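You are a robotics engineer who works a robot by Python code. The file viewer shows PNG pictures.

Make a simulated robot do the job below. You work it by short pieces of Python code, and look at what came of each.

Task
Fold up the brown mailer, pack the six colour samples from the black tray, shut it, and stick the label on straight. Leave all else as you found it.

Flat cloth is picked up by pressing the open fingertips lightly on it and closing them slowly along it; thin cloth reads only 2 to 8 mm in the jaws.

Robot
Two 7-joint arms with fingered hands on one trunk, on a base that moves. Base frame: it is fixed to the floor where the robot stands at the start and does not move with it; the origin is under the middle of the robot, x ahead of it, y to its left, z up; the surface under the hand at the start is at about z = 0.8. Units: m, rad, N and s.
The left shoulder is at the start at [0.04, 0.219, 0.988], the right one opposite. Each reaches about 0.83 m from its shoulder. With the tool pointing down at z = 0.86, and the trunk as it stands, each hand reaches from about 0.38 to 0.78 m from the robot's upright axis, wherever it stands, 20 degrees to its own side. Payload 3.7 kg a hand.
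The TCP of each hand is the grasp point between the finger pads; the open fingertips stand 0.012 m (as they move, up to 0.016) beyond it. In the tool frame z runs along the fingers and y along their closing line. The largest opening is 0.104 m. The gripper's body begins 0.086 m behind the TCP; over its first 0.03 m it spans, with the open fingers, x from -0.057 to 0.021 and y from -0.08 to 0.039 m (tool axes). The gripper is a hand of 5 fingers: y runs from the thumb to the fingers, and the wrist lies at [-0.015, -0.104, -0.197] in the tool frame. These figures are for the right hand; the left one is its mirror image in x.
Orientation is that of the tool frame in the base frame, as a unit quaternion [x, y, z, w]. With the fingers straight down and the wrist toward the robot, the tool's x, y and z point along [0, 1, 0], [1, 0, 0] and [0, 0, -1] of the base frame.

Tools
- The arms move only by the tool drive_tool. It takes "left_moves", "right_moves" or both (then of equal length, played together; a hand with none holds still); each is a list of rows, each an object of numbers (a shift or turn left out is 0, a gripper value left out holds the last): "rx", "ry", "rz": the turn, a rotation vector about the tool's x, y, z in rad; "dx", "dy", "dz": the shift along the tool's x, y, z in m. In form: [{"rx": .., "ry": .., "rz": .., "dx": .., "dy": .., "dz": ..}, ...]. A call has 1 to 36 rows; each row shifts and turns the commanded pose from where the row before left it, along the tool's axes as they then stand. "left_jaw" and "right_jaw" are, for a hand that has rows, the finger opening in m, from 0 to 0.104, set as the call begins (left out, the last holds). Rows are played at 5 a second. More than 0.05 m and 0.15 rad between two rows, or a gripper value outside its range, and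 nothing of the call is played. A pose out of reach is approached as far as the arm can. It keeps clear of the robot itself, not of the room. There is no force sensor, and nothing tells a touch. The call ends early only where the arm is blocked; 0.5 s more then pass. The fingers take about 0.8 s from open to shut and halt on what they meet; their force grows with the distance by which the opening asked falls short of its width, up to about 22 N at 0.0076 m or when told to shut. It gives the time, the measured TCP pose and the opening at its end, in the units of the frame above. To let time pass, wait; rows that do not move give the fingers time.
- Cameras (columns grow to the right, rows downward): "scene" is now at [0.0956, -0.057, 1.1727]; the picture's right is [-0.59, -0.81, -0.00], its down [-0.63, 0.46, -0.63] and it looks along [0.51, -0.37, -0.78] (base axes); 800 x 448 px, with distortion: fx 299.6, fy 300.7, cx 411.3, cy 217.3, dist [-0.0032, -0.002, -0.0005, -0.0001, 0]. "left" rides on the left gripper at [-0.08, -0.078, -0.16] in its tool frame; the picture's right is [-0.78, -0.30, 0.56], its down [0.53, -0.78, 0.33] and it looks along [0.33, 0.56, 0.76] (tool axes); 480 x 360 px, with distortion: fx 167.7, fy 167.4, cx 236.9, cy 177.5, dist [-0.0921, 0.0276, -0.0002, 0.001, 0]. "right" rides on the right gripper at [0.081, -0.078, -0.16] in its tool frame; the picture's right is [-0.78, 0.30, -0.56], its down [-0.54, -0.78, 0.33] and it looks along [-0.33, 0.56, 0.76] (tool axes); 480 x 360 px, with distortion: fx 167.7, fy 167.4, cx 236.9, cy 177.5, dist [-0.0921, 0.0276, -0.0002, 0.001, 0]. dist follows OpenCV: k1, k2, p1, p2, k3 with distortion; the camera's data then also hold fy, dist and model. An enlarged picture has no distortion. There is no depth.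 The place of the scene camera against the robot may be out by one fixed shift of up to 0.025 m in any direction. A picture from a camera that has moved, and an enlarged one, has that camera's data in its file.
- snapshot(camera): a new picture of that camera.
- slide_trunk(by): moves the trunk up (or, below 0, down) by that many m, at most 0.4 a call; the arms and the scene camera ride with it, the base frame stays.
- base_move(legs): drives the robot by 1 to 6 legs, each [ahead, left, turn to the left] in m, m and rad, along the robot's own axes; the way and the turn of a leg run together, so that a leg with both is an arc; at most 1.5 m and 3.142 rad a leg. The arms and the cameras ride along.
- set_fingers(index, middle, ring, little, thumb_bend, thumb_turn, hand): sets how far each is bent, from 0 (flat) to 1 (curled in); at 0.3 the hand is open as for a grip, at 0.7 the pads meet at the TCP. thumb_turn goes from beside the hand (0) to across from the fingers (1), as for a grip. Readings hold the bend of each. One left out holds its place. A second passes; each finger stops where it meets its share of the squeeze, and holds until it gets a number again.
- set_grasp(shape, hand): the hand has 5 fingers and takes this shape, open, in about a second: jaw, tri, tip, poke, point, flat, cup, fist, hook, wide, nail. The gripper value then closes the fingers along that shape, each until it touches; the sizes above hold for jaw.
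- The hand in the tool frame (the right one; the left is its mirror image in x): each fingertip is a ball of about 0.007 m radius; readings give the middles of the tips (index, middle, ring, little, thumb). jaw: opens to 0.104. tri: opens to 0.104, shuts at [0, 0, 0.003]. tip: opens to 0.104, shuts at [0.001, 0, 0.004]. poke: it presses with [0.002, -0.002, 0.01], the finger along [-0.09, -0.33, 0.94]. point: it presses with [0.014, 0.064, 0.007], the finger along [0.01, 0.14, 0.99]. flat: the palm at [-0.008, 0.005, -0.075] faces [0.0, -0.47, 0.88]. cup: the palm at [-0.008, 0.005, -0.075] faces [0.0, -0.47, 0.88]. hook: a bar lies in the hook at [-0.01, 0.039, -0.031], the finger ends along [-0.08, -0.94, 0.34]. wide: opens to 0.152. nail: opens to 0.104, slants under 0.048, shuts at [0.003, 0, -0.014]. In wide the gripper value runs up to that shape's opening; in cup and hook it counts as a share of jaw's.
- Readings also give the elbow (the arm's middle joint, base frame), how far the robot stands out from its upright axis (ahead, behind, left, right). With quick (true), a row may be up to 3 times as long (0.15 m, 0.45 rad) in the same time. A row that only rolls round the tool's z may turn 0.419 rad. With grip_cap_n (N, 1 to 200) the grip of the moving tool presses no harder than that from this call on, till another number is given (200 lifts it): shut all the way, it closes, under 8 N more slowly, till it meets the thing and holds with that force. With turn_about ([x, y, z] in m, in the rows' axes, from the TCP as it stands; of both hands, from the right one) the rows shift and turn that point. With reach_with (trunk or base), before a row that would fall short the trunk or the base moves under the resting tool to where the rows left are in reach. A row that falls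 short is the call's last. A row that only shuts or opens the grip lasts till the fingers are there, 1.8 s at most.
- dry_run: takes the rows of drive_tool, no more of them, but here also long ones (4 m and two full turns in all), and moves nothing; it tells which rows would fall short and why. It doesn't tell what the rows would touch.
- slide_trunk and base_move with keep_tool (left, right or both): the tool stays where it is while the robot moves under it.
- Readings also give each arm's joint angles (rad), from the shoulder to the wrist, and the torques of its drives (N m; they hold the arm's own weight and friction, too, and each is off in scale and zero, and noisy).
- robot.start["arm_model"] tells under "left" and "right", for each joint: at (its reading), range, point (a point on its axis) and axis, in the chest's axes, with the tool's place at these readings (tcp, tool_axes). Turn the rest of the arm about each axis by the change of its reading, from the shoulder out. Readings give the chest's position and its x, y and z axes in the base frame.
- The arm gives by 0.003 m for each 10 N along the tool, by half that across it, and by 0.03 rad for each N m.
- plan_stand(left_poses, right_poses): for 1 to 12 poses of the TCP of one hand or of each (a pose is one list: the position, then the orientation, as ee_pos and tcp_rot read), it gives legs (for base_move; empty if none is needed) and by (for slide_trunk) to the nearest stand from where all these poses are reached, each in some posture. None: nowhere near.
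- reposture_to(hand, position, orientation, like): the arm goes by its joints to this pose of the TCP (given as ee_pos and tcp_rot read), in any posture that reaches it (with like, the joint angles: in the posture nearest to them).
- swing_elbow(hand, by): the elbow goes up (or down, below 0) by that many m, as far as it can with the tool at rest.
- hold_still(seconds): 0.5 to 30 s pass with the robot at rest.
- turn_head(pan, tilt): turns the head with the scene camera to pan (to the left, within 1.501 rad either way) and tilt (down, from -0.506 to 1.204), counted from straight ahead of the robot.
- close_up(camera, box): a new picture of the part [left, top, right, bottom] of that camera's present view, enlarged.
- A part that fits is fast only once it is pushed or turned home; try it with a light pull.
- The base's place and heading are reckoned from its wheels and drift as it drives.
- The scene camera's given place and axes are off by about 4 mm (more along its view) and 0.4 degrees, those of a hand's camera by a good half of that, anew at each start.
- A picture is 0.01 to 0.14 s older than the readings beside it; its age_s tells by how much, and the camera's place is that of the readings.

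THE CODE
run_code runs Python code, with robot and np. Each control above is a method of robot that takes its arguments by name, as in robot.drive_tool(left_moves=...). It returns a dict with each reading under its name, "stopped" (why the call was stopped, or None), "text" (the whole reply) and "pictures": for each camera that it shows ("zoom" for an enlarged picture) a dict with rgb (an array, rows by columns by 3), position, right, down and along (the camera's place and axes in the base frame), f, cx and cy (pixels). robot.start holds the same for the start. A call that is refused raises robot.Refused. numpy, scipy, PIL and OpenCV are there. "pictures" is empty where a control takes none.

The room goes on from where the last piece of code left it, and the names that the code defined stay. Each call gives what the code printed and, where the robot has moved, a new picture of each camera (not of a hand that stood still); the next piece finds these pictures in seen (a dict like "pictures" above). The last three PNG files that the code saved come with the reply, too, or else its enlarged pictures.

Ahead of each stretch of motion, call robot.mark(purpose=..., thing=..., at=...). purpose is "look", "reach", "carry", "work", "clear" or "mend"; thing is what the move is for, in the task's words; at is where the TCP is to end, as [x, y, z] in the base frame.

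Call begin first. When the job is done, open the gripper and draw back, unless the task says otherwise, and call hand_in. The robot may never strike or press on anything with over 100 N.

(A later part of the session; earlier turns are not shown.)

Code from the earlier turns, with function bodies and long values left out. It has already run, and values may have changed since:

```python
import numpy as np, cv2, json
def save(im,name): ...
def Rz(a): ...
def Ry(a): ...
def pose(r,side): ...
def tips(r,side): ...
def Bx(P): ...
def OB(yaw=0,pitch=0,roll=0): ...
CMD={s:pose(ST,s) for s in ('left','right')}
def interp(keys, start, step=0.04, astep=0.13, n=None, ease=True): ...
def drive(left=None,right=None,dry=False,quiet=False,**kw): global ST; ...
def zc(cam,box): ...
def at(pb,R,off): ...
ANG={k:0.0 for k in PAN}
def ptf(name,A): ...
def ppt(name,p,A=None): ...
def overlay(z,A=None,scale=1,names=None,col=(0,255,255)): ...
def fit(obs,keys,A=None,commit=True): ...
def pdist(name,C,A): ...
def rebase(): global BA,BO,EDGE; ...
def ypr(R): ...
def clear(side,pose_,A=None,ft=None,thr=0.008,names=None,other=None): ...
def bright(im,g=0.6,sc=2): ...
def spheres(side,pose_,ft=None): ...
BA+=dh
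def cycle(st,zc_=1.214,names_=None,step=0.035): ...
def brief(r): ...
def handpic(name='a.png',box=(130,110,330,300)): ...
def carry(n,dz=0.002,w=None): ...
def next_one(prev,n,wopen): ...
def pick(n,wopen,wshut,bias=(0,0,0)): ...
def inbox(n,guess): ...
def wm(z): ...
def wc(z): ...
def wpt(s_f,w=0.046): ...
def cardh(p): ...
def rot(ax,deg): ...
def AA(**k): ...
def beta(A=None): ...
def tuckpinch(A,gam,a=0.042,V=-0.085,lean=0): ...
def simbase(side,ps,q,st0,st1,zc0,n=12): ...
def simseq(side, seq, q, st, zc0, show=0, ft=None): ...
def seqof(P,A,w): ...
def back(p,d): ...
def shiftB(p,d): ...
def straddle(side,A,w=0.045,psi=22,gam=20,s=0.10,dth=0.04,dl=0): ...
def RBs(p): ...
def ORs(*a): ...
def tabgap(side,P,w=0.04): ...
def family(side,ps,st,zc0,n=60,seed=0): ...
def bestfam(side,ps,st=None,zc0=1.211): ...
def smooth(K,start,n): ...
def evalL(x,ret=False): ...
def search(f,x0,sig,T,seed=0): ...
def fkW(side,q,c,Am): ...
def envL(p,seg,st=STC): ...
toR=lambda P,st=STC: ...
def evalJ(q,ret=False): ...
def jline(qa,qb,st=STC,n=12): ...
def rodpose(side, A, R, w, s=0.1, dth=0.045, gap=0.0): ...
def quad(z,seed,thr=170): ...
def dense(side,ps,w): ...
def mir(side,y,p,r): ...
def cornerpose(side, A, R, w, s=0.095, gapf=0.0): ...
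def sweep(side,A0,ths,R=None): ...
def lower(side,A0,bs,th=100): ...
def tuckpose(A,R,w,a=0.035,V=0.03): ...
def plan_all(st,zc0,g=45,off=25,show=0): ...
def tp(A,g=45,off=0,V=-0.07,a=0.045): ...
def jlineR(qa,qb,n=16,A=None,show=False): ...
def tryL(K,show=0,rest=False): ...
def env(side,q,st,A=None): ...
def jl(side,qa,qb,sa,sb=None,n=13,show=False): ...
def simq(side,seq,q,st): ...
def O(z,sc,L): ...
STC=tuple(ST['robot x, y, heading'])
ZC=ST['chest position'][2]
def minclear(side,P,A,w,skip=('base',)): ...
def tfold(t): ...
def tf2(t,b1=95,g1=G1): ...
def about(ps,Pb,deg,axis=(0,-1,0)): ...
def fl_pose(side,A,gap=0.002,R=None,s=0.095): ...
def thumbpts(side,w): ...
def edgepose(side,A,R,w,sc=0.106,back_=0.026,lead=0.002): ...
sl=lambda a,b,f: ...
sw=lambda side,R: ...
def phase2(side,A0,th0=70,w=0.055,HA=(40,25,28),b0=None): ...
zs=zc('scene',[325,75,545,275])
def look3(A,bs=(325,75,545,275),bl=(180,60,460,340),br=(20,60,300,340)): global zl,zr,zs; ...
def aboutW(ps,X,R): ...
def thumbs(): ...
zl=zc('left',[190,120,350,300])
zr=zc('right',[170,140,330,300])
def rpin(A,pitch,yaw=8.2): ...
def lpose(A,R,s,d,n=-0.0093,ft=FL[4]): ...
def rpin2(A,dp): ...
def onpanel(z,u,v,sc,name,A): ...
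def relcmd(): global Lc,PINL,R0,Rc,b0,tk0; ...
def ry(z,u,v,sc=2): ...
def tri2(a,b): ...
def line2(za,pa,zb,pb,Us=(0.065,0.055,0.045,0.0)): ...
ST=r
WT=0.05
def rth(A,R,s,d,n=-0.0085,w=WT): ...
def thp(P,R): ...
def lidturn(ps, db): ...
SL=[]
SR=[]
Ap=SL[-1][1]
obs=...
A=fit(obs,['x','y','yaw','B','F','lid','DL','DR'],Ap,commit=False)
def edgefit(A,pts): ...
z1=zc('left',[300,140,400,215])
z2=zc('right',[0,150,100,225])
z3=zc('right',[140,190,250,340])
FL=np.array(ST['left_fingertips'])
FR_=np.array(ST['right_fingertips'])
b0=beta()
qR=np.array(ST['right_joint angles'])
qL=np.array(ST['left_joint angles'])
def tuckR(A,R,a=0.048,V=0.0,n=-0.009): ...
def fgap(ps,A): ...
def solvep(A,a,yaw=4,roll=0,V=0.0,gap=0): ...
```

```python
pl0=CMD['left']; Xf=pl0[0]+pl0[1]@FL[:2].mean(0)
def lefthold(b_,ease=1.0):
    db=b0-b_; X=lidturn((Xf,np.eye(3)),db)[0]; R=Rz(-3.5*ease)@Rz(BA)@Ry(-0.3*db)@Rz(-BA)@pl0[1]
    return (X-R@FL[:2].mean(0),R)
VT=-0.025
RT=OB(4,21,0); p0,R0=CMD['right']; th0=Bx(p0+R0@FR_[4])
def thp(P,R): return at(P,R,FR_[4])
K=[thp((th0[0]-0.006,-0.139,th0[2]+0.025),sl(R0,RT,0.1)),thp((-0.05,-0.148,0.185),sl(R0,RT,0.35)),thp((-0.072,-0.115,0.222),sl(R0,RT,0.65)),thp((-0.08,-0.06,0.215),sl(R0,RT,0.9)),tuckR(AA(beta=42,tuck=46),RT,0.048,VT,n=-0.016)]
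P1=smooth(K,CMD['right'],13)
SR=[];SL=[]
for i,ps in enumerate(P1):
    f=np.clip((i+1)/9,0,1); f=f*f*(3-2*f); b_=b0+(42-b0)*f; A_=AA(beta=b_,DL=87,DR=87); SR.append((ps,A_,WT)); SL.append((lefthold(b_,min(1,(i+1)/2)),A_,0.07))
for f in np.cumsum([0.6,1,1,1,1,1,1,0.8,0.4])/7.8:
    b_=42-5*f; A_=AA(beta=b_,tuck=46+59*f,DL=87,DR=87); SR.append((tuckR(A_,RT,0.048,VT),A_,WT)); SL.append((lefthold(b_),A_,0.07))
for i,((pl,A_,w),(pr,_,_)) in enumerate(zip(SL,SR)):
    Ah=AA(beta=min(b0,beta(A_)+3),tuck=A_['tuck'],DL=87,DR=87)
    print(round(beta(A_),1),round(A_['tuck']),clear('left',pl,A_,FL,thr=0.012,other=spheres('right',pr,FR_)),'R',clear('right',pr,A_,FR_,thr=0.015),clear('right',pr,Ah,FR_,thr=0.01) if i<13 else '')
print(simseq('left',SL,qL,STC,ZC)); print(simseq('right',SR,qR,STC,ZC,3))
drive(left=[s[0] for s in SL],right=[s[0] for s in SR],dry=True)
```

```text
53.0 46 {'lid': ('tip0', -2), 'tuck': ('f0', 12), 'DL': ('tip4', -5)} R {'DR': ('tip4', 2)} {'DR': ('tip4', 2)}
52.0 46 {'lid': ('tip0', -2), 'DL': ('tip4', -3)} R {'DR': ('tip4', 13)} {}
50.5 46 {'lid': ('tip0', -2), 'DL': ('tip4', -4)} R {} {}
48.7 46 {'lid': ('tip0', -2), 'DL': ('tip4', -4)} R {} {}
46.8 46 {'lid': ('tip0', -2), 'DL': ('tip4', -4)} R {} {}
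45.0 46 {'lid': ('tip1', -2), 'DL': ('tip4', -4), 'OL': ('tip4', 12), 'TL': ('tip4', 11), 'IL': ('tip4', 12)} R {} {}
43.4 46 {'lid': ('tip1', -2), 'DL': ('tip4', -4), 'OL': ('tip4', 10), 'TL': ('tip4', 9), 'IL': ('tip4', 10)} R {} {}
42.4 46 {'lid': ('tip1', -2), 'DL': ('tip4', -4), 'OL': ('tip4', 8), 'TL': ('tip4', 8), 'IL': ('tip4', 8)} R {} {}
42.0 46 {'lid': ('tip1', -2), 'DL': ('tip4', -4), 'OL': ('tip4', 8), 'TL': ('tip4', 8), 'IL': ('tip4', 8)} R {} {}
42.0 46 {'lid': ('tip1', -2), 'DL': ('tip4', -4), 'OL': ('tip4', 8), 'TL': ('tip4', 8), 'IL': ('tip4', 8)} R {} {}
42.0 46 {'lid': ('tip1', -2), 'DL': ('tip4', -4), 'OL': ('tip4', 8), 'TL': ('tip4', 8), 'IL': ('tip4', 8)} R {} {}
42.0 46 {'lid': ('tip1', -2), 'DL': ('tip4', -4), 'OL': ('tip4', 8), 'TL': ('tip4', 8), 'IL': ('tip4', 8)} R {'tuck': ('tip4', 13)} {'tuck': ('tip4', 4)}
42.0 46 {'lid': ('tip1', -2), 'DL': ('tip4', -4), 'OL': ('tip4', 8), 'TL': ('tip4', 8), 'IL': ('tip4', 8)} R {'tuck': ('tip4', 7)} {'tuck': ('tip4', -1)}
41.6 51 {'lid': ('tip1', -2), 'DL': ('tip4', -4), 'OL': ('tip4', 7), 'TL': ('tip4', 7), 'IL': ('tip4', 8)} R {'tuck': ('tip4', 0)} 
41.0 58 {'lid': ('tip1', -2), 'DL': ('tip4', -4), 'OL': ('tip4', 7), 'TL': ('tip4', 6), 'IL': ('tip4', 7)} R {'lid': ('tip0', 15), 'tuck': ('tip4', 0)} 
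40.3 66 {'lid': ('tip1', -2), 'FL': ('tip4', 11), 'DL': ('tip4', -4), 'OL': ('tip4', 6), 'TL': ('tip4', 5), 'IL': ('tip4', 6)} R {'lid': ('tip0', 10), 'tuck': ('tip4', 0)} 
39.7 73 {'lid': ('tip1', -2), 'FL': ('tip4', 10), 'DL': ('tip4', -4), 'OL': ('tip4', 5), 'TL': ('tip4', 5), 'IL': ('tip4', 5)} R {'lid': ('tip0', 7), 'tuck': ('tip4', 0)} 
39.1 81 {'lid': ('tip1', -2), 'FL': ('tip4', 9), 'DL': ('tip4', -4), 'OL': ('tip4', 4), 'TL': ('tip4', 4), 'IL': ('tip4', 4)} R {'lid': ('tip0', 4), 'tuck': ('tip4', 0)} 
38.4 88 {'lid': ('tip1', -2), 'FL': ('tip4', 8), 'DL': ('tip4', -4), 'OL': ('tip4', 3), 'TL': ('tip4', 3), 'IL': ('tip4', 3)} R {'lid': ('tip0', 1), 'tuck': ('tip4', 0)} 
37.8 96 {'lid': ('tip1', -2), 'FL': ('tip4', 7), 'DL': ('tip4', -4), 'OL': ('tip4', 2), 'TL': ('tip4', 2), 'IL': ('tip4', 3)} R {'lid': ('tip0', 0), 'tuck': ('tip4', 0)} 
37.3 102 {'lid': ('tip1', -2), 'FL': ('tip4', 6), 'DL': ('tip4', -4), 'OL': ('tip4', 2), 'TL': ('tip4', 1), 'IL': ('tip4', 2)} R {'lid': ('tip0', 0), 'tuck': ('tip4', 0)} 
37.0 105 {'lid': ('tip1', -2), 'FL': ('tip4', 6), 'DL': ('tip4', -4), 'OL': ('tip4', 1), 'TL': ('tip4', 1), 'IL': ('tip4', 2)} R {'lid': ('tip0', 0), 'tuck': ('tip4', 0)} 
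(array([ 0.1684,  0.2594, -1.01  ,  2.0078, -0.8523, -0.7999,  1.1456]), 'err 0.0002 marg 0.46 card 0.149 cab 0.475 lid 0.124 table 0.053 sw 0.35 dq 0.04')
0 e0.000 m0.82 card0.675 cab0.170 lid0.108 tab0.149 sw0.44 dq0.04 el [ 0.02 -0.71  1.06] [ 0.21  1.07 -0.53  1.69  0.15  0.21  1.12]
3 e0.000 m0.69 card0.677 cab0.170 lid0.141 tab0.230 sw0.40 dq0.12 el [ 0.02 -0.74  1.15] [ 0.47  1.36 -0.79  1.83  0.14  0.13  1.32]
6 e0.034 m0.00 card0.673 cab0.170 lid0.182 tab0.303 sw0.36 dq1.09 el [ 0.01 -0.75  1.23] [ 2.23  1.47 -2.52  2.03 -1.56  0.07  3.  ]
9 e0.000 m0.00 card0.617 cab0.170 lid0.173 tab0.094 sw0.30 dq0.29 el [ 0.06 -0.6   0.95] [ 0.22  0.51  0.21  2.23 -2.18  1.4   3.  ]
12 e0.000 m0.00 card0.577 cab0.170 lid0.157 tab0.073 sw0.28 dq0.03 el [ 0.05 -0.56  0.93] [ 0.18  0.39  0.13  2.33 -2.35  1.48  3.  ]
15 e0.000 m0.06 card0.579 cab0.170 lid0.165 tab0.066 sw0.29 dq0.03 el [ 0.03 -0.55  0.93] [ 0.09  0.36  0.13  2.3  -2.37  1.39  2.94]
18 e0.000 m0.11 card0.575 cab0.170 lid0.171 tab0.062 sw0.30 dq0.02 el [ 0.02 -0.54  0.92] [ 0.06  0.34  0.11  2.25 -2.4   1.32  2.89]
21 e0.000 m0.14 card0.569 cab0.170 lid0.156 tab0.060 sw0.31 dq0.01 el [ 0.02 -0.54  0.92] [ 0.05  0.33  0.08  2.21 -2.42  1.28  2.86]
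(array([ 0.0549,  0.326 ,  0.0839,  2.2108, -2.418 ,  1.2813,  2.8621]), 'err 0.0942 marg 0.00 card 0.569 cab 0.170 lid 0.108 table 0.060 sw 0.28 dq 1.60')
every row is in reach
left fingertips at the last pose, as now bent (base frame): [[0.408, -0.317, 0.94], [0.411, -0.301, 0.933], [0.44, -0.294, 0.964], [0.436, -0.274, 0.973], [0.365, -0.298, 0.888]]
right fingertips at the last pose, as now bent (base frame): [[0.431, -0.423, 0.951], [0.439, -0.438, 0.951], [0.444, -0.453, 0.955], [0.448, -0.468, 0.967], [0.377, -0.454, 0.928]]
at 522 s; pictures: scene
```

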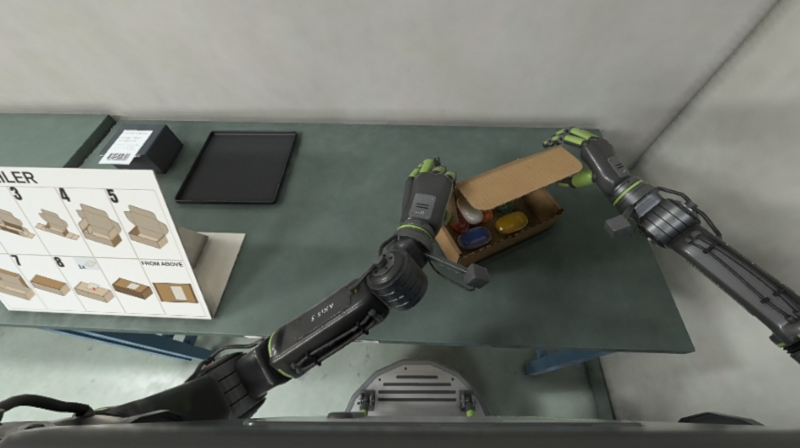

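```python
def lefthold(b_,ease=1.0):
    db=b0-b_; X=lidturn((pl0[0]+pl0[1]@FL[1],np.eye(3)),db)[0]; R=Rz(-5*ease)@Rz(BA)@Ry(-0.1*db)@Rz(-BA)@pl0[1]
    return (X-R@FL[1],R)
RH=OB(4,52,0)
K=[thp((th0[0]-0.006,-0.139,th0[2]+0.025),sl(R0,RH,0.1)),thp((-0.045,-0.148,0.18),sl(R0,RH,0.45)),thp((-0.072,-0.115,0.216),sl(R0,RH,0.85)),thp((-0.08,-0.06,0.212),RH),tuckR(AA(beta=42,tuck=46),OB(4,49,0),0.048,VT,n=-0.016)]
P1=smooth(K,CMD['right'],12)
SR=[];SL=[]
for i,ps in enumerate(P1):
    f=np.clip((i+1)/9,0,1); f=f*f*(3-2*f); b_=b0+(42-b0)*f; A_=AA(beta=b_,DL=87,DR=87); SR.append((ps,A_,WT)); SL.append((lefthold(b_,min(1,(i+1)/2)),A_,0.07))
for f in np.cumsum([0.6,1,1,1,1,1,1,0.8,0.4])/7.8:
    b_=42-4*f; A_=AA(beta=b_,tuck=46+59*f,DL=87,DR=87); SR.append((tuckR(A_,OB(4,49-28*f,0),0.048,VT),A_,WT)); SL.append((lefthold(b_),A_,0.07))
for i,((pl,A_,w),(pr,_,_)) in enumerate(zip(SL,SR)):
    Ah=AA(beta=min(b0,beta(A_)+3),tuck=A_['tuck'],DL=87,DR=87)
    print(round(beta(A_),1),round(A_['tuck']),{k:v for k,v in clear('left',pl,A_,FL,thr=0.012,other=spheres('right',pr,FR_)).items() if k in('hand','TL','DL','F')},'R',clear('right',pr,A_,FR_,thr=0.015),clear('right',pr,Ah,FR_,thr=0.01) if i<12 else '')
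print(simseq('left',SL,qL,STC,ZC)); print(simseq('right',SR,qR,STC,ZC,2))
```

```text
53.0 46 {'DL': ('tip4', -4)} R {'DR': ('tip4', 2)} {'DR': ('tip4', 2)}
52.0 46 {'DL': ('tip4', -2)} R {'DR': ('tip4', 14)} {}
50.5 46 {'DL': ('tip4', -2)} R {} {}
48.7 46 {'DL': ('tip4', -2)} R {} {}
46.8 46 {'DL': ('tip4', -2)} R {} {}
45.0 46 {'DL': ('tip4', -2)} R {} {}
43.4 46 {'DL': ('tip4', -2), 'TL': ('tip4', 11)} R {} {}
42.4 46 {'DL': ('tip4', -2), 'TL': ('tip4', 10)} R {} {}
42.0 46 {'DL': ('tip4', -2), 'TL': ('tip4', 10)} R {} {}
42.0 46 {'DL': ('tip4', -2), 'TL': ('tip4', 10)} R {} {}
42.0 46 {'DL': ('tip4', -2), 'TL': ('tip4', 10)} R {'tuck': ('tip4', 13)} {'tuck': ('tip4', 4)}
42.0 46 {'DL': ('tip4', -2), 'TL': ('tip4', 10)} R {'tuck': ('tip4', 7)} {'tuck': ('tip4', -1)}
41.7 51 {'DL': ('tip4', -2), 'TL': ('tip4', 10)} R {'tuck': ('tip4', 0)} 
41.2 58 {'DL': ('tip4', -2), 'TL': ('tip4', 9)} R {'tuck': ('tip4', 0)} 
40.7 66 {'DL': ('tip4', -2), 'TL': ('tip4', 8)} R {'tuck': ('tip4', 0)} 
40.2 73 {'DL': ('tip4', -2), 'TL': ('tip4', 8)} R {'lid': ('tip0', 14), 'tuck': ('tip4', 0)} 
39.6 81 {'DL': ('tip4', -2), 'TL': ('tip4', 7)} R {'lid': ('tip0', 9), 'tuck': ('tip4', 0)} 
39.1 88 {'DL': ('tip4', -2), 'TL': ('tip4', 7)} R {'lid': ('tip0', 6), 'tuck': ('tip4', 0)} 
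38.6 96 {'DL': ('tip4', -2), 'TL': ('tip4', 6)} R {'lid': ('tip0', 3), 'tuck': ('tip4', 0)} 
38.2 102 {'DL': ('tip4', -2), 'TL': ('tip4', 6)} R {'lid': ('tip0', 1), 'tuck': ('tip4', 0)} 
38.0 105 {'DL': ('tip4', -2), 'TL': ('tip4', 5)} R {'lid': ('tip0', 0), 'tuck': ('tip4', 0)} 
(array([ 0.1985,  0.28  , -1.002 ,  2.0376, -0.723 , -0.8167,  1.1074]), 'err 0.0000 marg 0.46 card 0.144 cab 0.478 lid 0.125 table 0.056 sw 0.35 dq 0.05')
0 e0.000 m0.83 card0.675 cab0.170 lid0.110 tab0.146 sw0.44 dq0.03 el [ 0.02 -0.7   1.06] [ 0.18  1.05 -0.5   1.69  0.15  0.22  1.1 ]
2 e0.000 m0.76 card0.677 cab0.170 lid0.127 tab0.182 sw0.42 dq0.06 el [ 0.01 -0.72  1.09] [ 0.14  1.16 -0.43  1.75  0.18  0.22  1.12]
4 e0.000 m0.61 card0.677 cab0.166 lid0.150 tab0.216 sw0.39 dq0.15 el [-0.02 -0.73  1.11] [-0.09  1.24 -0.18  1.9   0.22  0.18  1.05]
6 e0.000 m0.43 card0.668 cab0.161 lid0.164 tab0.239 sw0.34 dq0.11 el [-0.05 -0.73  1.11] [-0.34  1.23  0.09  2.09  0.21  0.07  0.98]
8 e0.000 m0.28 card0.630 cab0.145 lid0.163 tab0.228 sw0.31 dq0.07 el [-0.06 -0.71  1.09] [-0.39  1.13  0.11  2.23  0.16 -0.04  0.91]
10 e0.000 m0.19 card0.593 cab0.143 lid0.157 tab0.208 sw0.28 dq0.07 el [-0.06 -0.7   1.07] [-0.34  1.07 -0.    2.32  0.1  -0.17  0.87]
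12 e0.000 m0.19 card0.585 cab0.149 lid0.154 tab0.206 sw0.28 dq0.04 el [-0.06 -0.7   1.07] [-0.31  1.07 -0.08  2.32  0.1  -0.22  0.85]
14 e0.000 m0.20 card0.584 cab0.164 lid0.162 tab0.228 sw0.28 dq0.09 el [-0.03 -0.72  1.09] [-0.17  1.17 -0.23  2.32  0.18 -0.33  0.86]
16 e0.000 m0.22 card0.582 cab0.169 lid0.171 tab0.236 sw0.29 dq0.13 el [-0.   -0.73  1.1 ] [ 0.08  1.22 -0.46  2.29  0.32 -0.44  0.8 ]
18 e0.000 m0.27 card0.578 cab0.170 lid0.168 tab0.239 sw0.30 dq0.11 el [ 0.02 -0.72  1.1 ] [ 0.31  1.19 -0.65  2.25  0.51 -0.58  0.67]
20 e0.000 m0.30 card0.569 cab0.170 lid0.157 tab0.233 sw0.31 dq0.03 el [ 0.04 -0.72  1.09] [ 0.41  1.15 -0.72  2.21  0.61 -0.68  0.59]
(array([ 0.4128,  1.1451, -0.7179,  2.2123,  0.6133, -0.6759,  0.5883]), 'err 0.0002 marg 0.18 card 0.569 cab 0.142 lid 0.110 table 0.146 sw 0.28 dq 0.15')
at 522 s; pictures: none, as the robot has not moved
```

```python
robot.mark(purpose='work',thing='front tuck of the mailer lid',at=SR[-1][0][0].round(4).tolist())
r=drive(left=[s[0] for s in SL],right=[s[0] for s in SR])
Ap=SL[-1][1]
look3(Ap,bs=(400,110,600,290),bl=(200,60,460,340),br=(60,90,360,360))
```

```text
t 527.1
left tcp [0.0039 0.1054 0.1314] meas-cmd mm [0.2 1.  1. ] rot [-0.002  0.002  0.   ] w 0.054 elbow [-0.136  0.565  0.116] q [ 0.2   0.29 -1.    2.05 -0.71 -0.82  1.11]
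   tips [[0.0107, 0.0903, 0.1418], [0.0191, 0.1054, 0.1346], [0.0514, 0.1011, 0.1633], [0.0552, 0.1199, 0.1724], [-0.0239, 0.1247, 0.0922]]
right tcp [-0.0378 -0.0228  0.146 ] meas-cmd mm [-2.   0.2  0.4] rot [-0.001 -0.003 -0.003] w 0.0504 elbow [-0.477 -0.158  0.292] q [ 0.41  1.14 -0.72  2.23  0.6  -0.69  0.6 ]
   tips [[-0.0063, -0.0148, 0.1546], [-0.0057, -0.0308, 0.155], [-0.0057, -0.0488, 0.157], [-0.011, -0.0642, 0.1669], [-0.0666, -0.0246, 0.1318]]
at 527 s; pictures: scene, right, left, a.png, b.png, c.png
```

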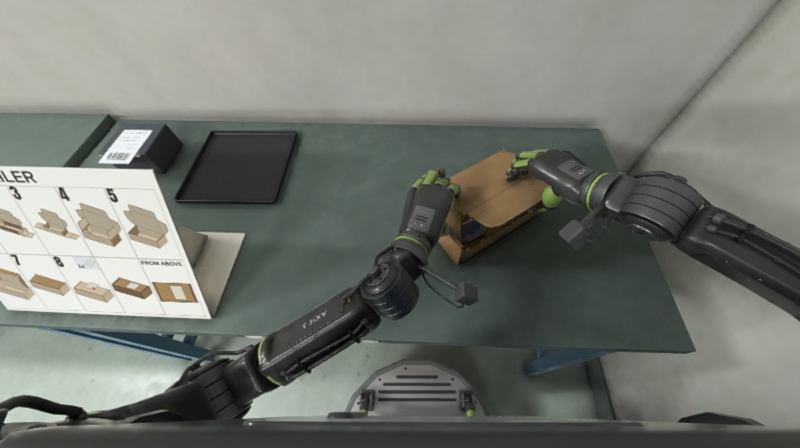

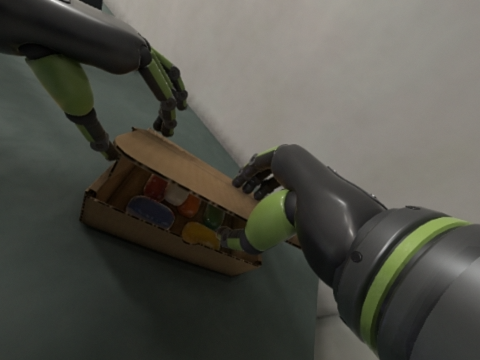

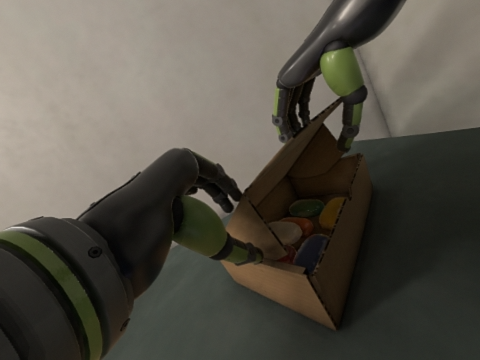

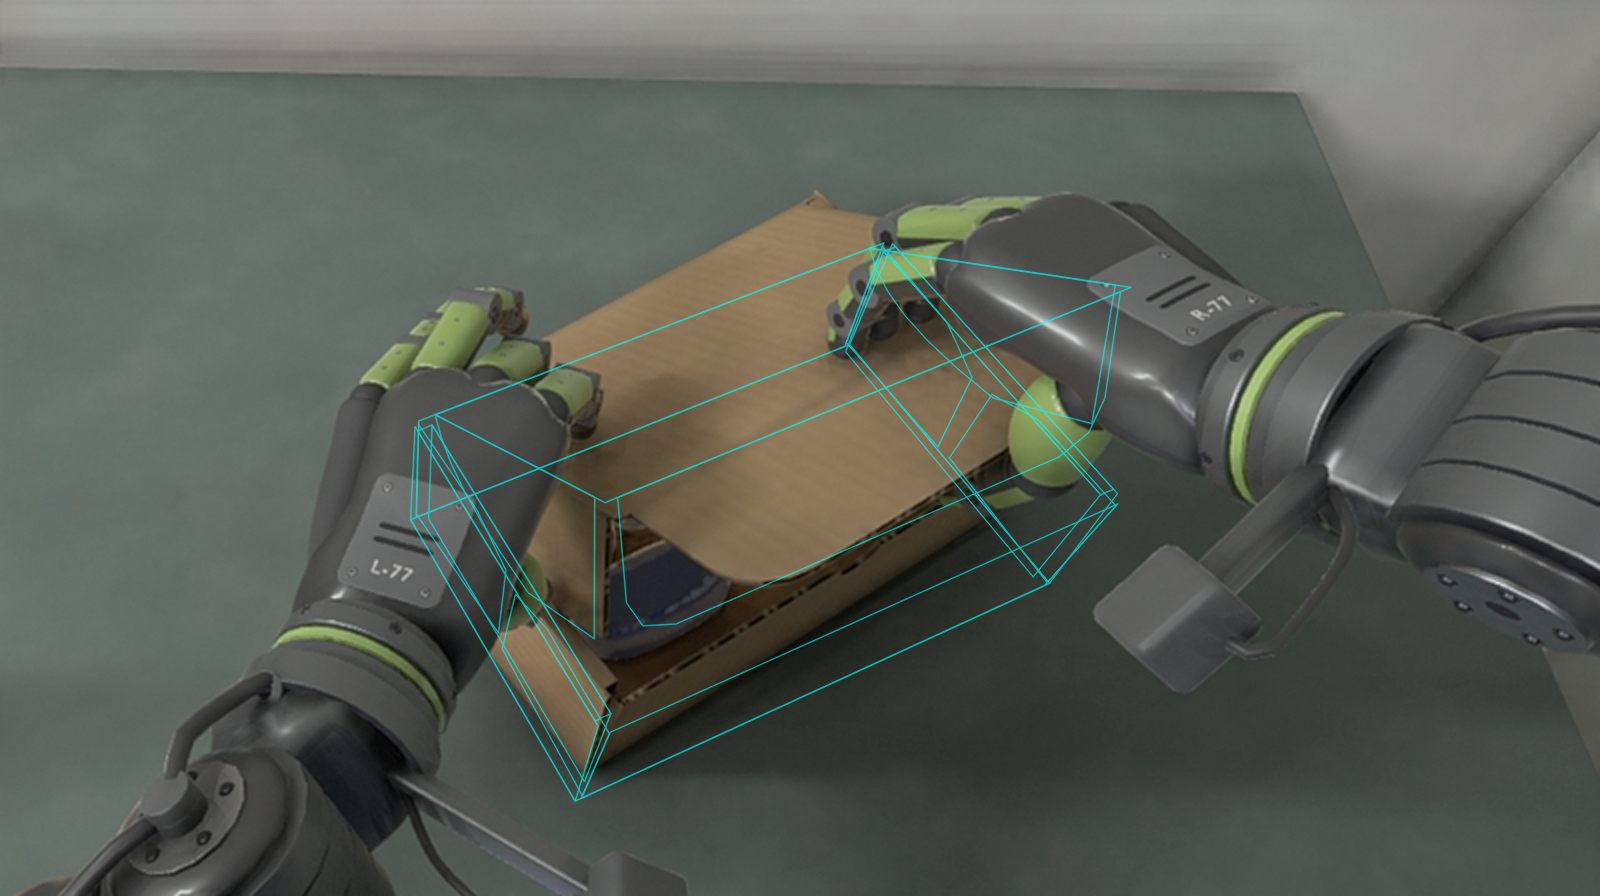

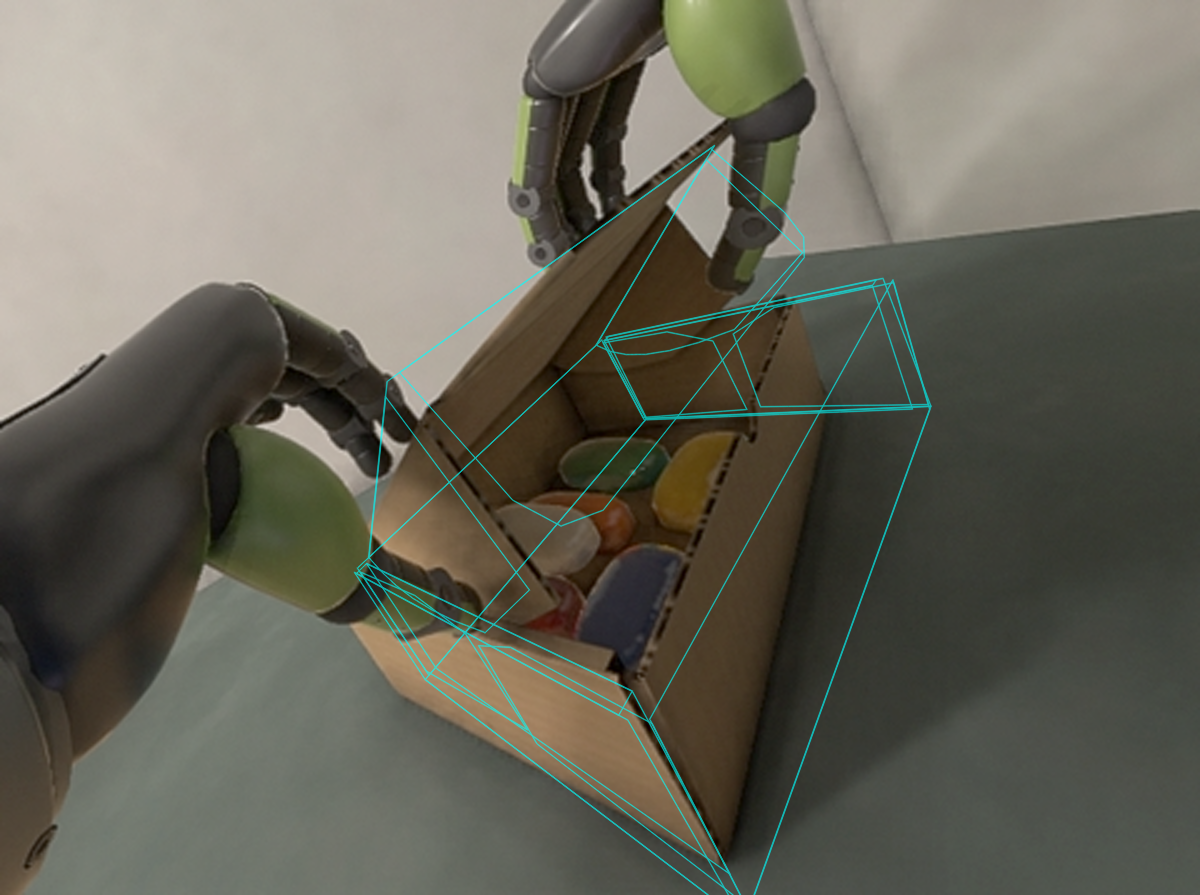

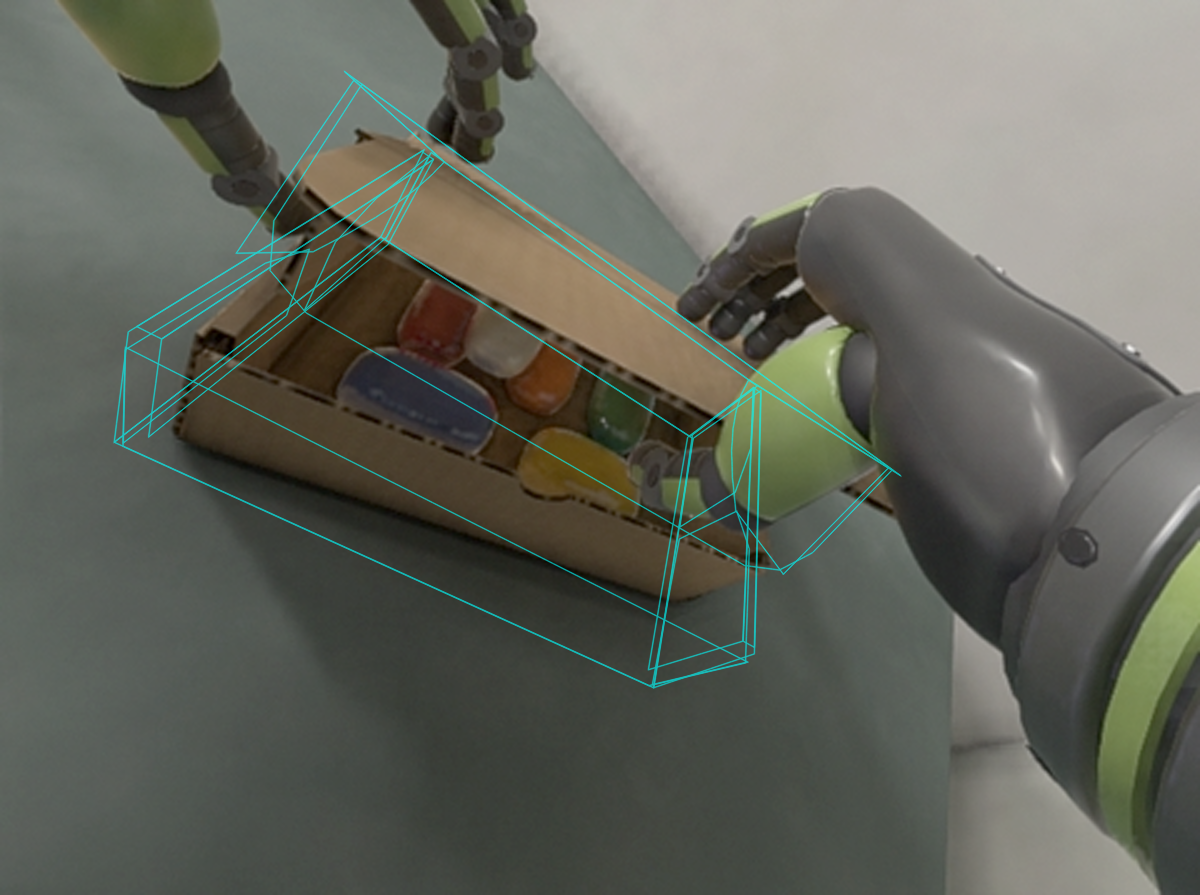

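```python
obs=O(zs,2,[(588,770,'base',(-0.079,0.126)),(817,192,'B',(0.1525,-0.123)),(612,705,'F',(-0.1525,0.123)),(607,516,'lid',(0.3065,0.115))])+O(zl,2.5,[(727,863,'base',(-0.079,0.126)),(398,692,'base',(0.079,0.126)),(826,390,'base',(-0.079,-0.126)),(793,300,'F',(-0.1525,-0.123)),(640,683,'F',(-0.1525,0.123)),(422,418,'lid',(0.3065,0.115)),(553,606,'DL',(0.277,0.179))])+O(zr,2.5,[(176,436,'base',(-0.079,0.126)),(196,345,'F',(-0.1525,0.123)),(358,130,'lid',(0.3065,0.115)),(680,602,'base',(-0.079,-0.126)),(760,568,'F',(-0.1525,-0.123))])
A=fit(obs,['x','y','yaw','B','F','lid','DL'],dict(Ap,x=0.04,yaw=10),commit=False); print(beta(A))
tk=edgefit(A,[(zs,900,515,2),(zs,800,573,2),(zl,700,147,2.5),(zr,500,310,2.5),(zr,350,220,2.5)]); print(tk); A['tuck']=tk[0]
ANG.update(A); rebase(); thumbs()
for s in ('left','right'):
    Rp,t=ptf('lid',ANG); print(s,ypr(CMD[s][1]),((Bx(tips(ST,s))-t)@Rp-[0.1525,0,0]).round(4).tolist()); print(Bx(tips(ST,s)).round(4).tolist())
Rp,t=ptf('tuck',ANG); print(((Bx(tips(ST,'right'))-t)@Rp-[0.3065,0,0]).round(4).tolist())
save(overlay(dict(zs,rgb=bright(zs['rgb'],0.8,1)),ANG,scale=2),'a.png'); save(overlay(dict(zl,rgb=bright(zl['rgb'],0.75,1)),ANG,scale=2.5),'b.png'); save(overlay(dict(zr,rgb=bright(zr['rgb'],0.7,1)),ANG,scale=2.5),'c.png')
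```

```text
{'x': 0.0261, 'y': 0.0015, 'yaw': 7.6, 'B': 88.1, 'F': 86.5, 'lid': 60.7, 'DL': 88.4} res mm [2.  3.7 3.7 2.  1.9 2.8 7.9 3.2 3.7 1.8 1.3 2.3 0.4 1.6 1.2 1.7]
31.201008720290773
(np.float64(20.0), array([ -7.3,  -8.3, -14. , -11.9, -14. ]))
frame [ 0.456  -0.3954  0.8   ] 28.288275524656115 edge -0.12676007589032484
left [-55.6  45.8  -7. ] thumb [-0.0332  0.1287  0.0922] on flap [ 0.1061  0.0465 -0.0124] {'lid': ('tip1', 3), 'FL': ('tip4', 9), 'DL': ('tip4', 3), 'OL': ('tip4', 6), 'TL': ('tip4', 6), 'IL': ('tip4', 9)}
right [-3.6 21.  -0. ] thumb [-0.0953 -0.0136  0.1318] on flap [ 0.1798 -0.0391  0.1035] {'lid': ('tip1', -2), 'tuck': ('th', -8)}
left [-55.6  45.8  -7. ] [[0.1063, 0.0901, -0.0116], [0.0938, 0.1038, -0.0108], [0.0818, 0.0953, -0.0517], [0.0811, 0.1135, -0.0627], [0.1061, 0.1287, 0.0461]]
[[-0.0034, 0.0901, 0.1418], [0.0068, 0.1038, 0.1346], [0.0383, 0.0953, 0.1633], [0.0446, 0.1135, 0.1724], [-0.0332, 0.1287, 0.0922]]
right [-3.6 21.  -0. ] [[0.1393, -0.0119, -0.0066], [0.1408, -0.0278, -0.0062], [0.1439, -0.0457, -0.0067], [0.1553, -0.0602, -0.0114], [0.1798, -0.0136, 0.0445]]
[[-0.0343, -0.0119, 0.1546], [-0.0358, -0.0278, 0.155], [-0.0382, -0.0457, 0.157], [-0.0455, -0.0602, 0.1669], [-0.0953, -0.0136, 0.1318]]
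[[-0.016, -0.0119, -0.0012], [-0.0145, -0.0278, -0.0013], [-0.0117, -0.0457, -0.0028], [-0.0027, -0.0602, -0.0111], [0.0394, -0.0136, 0.033]]
at 527 s; pictures: a.png, b.png, c.png
```

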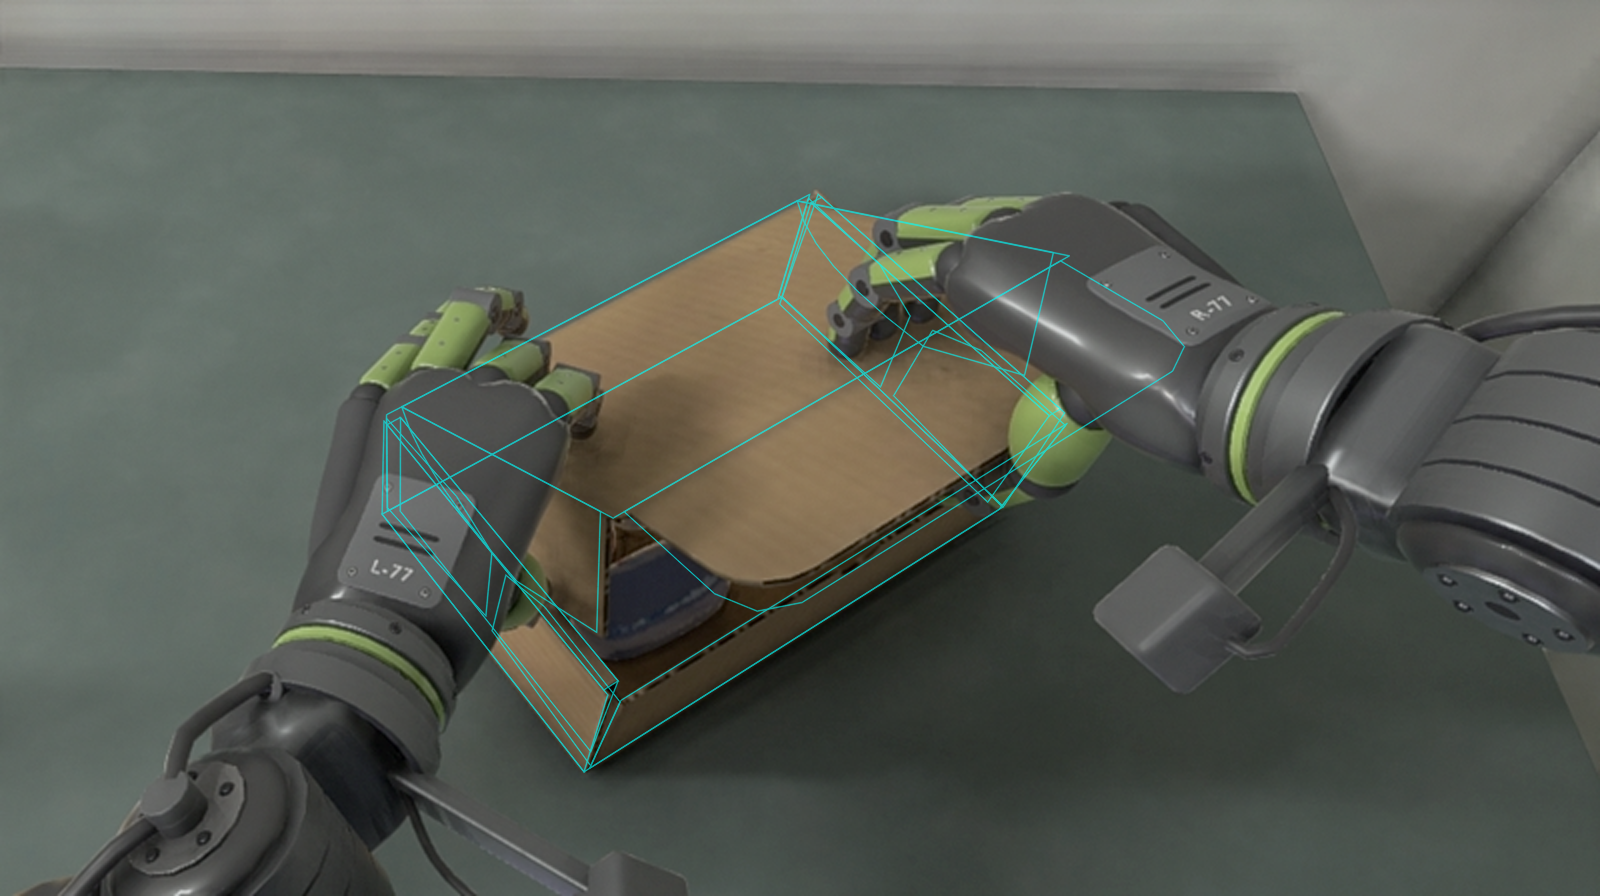

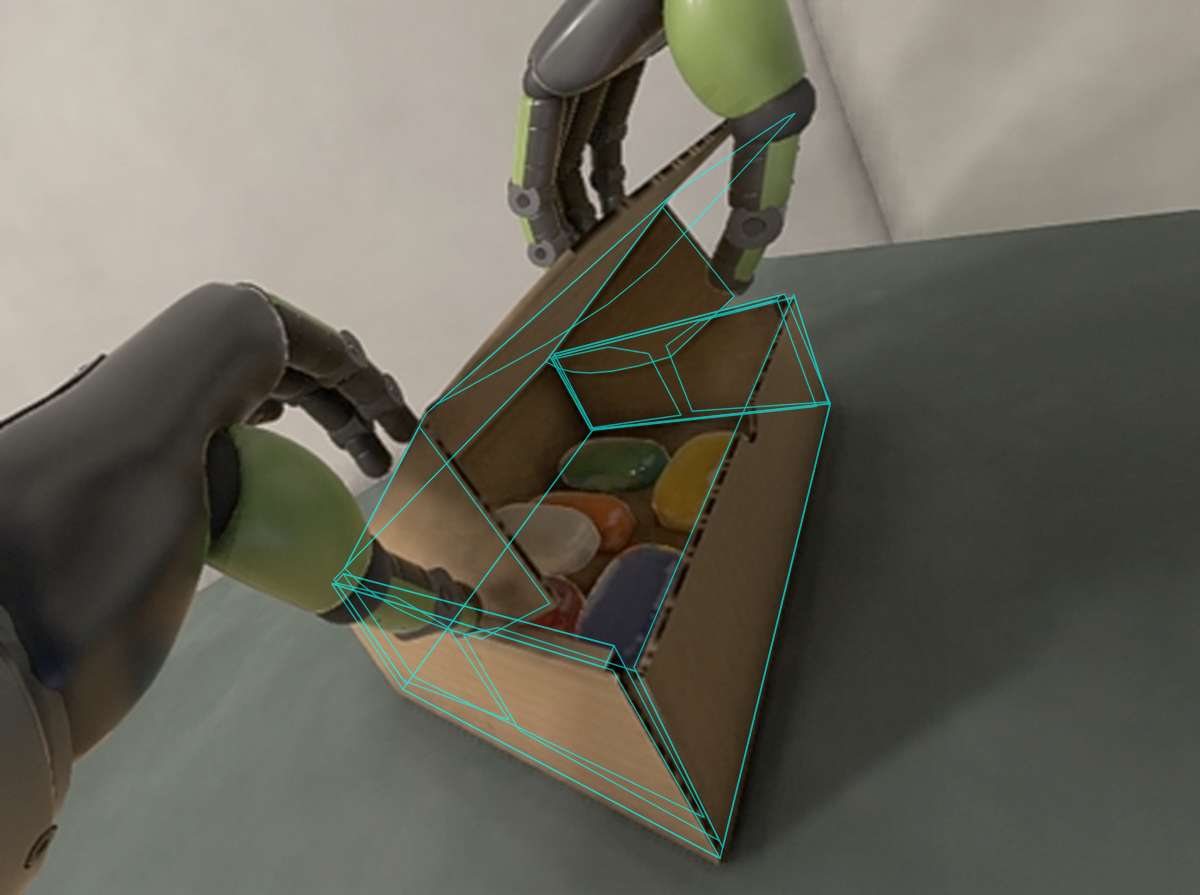

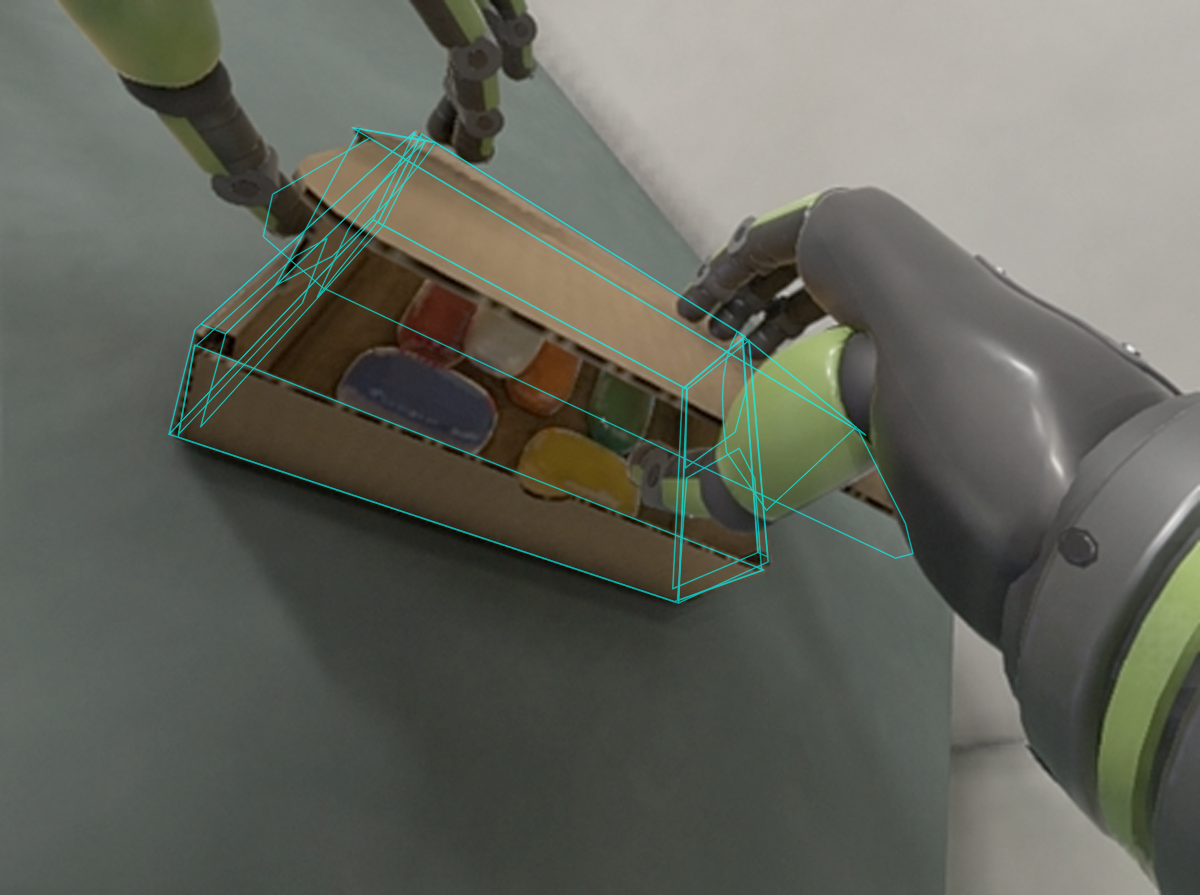

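```python
def edgefit(A,pts,rng=(-20,125)):
    best=None
    for tk in np.arange(*rng,0.5):
        B=dict(A,tuck=tk); a,b=ppt('tuck',(0.374,-0.09),B),ppt('tuck',(0.374,0.09),B); d=[]
        for z,u,v,sc in pts:
            o,dd=ry(z,u,v,sc); n=np.cross(dd,b-a); d.append((a-o)@n/np.linalg.norm(n))
        c=np.sum(np.square(d))
        if best is None or c<best[0]: best=(c,tk,np.round(np.array(d)*1000,1))
    return best[1:]
tk=edgefit(ANG,[(zs,900,515,2),(zs,800,573,2),(zl,700,147,2.5),(zr,500,310,2.5),(zr,350,220,2.5)]); print(tk); ANG['tuck']=tk[0]; ANG['DR']=88
print(clear('right',pose(ST,'right'),ANG,FR_,thr=0.02),ST['right_fingertips'],ST['right_gripper_width'])
qR=np.array(ST['right_joint angles']); qL=np.array(ST['left_joint angles'])
p0,R0=CMD['right']; th0=Bx(p0+R0@FR_[4]); VT=0.005
RH=OB(0,42,0)
K=[thp((-0.118,-0.012,0.134),sl(R0,RH,0.45)),thp((-0.142,-0.008,0.152),sl(R0,RH,0.85)),thp((-0.132,-0.002,0.186),RH),thp((-0.092,VT,0.186),RH)]
P=smooth(K,CMD['right'],10)
for ps in P:
    # the largest tuck angle that the thumb allows, and the fingers' gap to it
    C,r_,nm=spheres('right',ps,FR_); D=dense('right',ps,WT); ok=None
    for t_ in np.arange(0,47,1.0):
        A_=AA(beta=33,tuck=t_)
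        if (pdist('tuck',D['th'][0],A_)-D['th'][1]).min()<0: break
        ok=t_
    A_=AA(beta=33,tuck=ok or 0); print(Bx(ps[0]+ps[1]@FR_[4]).round(3),ok,round((pdist('tuck',D['f'][0],A_)-D['f'][1]).min()*1000),clear('right',ps,A_,FR_,thr=0.004,other=spheres('left',pose(ST,'left'))))
print(simseq('right',seqof(P,AA(beta=33,tuck=40),WT),qR,STC,ZC,3))
```

```text
(np.float64(8.0), array([ 0.8, -0.2,  0.1,  0.4, -1.5]))
{'lid': ('tip1', -2), 'tuck': ('th', -1)} [[0.0059, 0.0329, 0.0035], [-0.0101, 0.0326, 0.003], [-0.0281, 0.0322, 0.0007], [-0.0431, 0.0299, -0.0108], [0.0001, -0.032, 0.0028]] 0.0504
[-0.099 -0.014  0.131] 10.0 -1 {'lid': ('tip1', -6), 'tuck': ('tip2', 1)}
[-0.106 -0.013  0.132] 30.0 -7 {'lid': ('tip1', -6), 'tuck': ('tip1', -6)}
[-0.115 -0.012  0.134] 44.0 -2 {'lid': ('tip0', 2), 'tuck': ('tip0', -1)}
[-0.126 -0.011  0.136] 46.0 7 {}
[-0.137 -0.01   0.142] 46.0 19 {}
[-0.142 -0.007  0.156] 46.0 37 {}
[-0.138 -0.004  0.177] 46.0 59 {}
[-0.125 -0.     0.19 ] 46.0 69 {}
[-0.104  0.003  0.189] None 49 {'tuck': ('tip4', -2)}
[-0.092  0.005  0.186] None 53 {'tuck': ('th', -7)}
0 e0.000 m0.29 card0.574 cab0.171 lid0.140 tab0.238 sw0.31 dq0.07 el [ 0.03 -0.72  1.1 ] [ 0.37  1.17 -0.7   2.23  0.57 -0.62  0.62]
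3 e0.000 m0.23 card0.590 cab0.167 lid0.166 tab0.220 sw0.29 dq0.21 el [-0.02 -0.73  1.12] [-0.09  1.28 -0.39  2.28  0.19 -0.32  0.91]
6 e0.000 m0.15 card0.588 cab0.149 lid0.199 tab0.236 sw0.27 dq0.06 el [-0.06 -0.73  1.12] [-0.49  1.25  0.05  2.37  0.03 -0.19  1.03]
9 e0.000 m0.18 card0.557 cab0.169 lid0.166 tab0.240 sw0.28 dq0.12 el [-0.01 -0.73  1.1 ] [ 0.04  1.21 -0.42  2.33  0.1  -0.32  0.99]
(array([ 0.0385,  1.2132, -0.4166,  2.3288,  0.0997, -0.3219,  0.9866]), 'err 0.0001 marg 0.14 card 0.557 cab 0.149 lid 0.140 table 0.216 sw 0.27 dq 0.27')
at 527 s; pictures: none, as the robot has not moved
```

```python
K=[thp((-0.116,-0.012,0.139),sl(R0,RH,0.5)),thp((-0.141,-0.008,0.158),sl(R0,RH,0.9)),thp((-0.132,-0.002,0.190),RH),thp((-0.098,VT,0.195),RH)]
P=smooth(K,CMD['right'],10)
robot.mark(purpose='mend',thing='front tuck of the mailer lid',at=P[-1][0].round(4).tolist())
r=drive(right=P)
look3(AA(beta=33,tuck=35),bs=(400,110,600,290),bl=(200,60,460,340),br=(60,90,360,360))
```

```text
t 529.6
right tcp [-0.0773  0.0056  0.2193] meas-cmd mm [-3.2  0.8 -0.7] rot [-0.006  0.001 -0.   ] w 0.0491 elbow [-0.574 -0.072  0.308] q [-0.    1.24 -0.36  2.37  0.11 -0.34  0.99]
   tips [[-0.0505, 0.0116, 0.2387], [-0.0507, -0.0054, 0.2377], [-0.0525, -0.0216, 0.2417], [-0.06, -0.0372, 0.2511], [-0.1001, 0.0053, 0.1955]]
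at 530 s; pictures: scene, right, a.png, b.png, c.png
```

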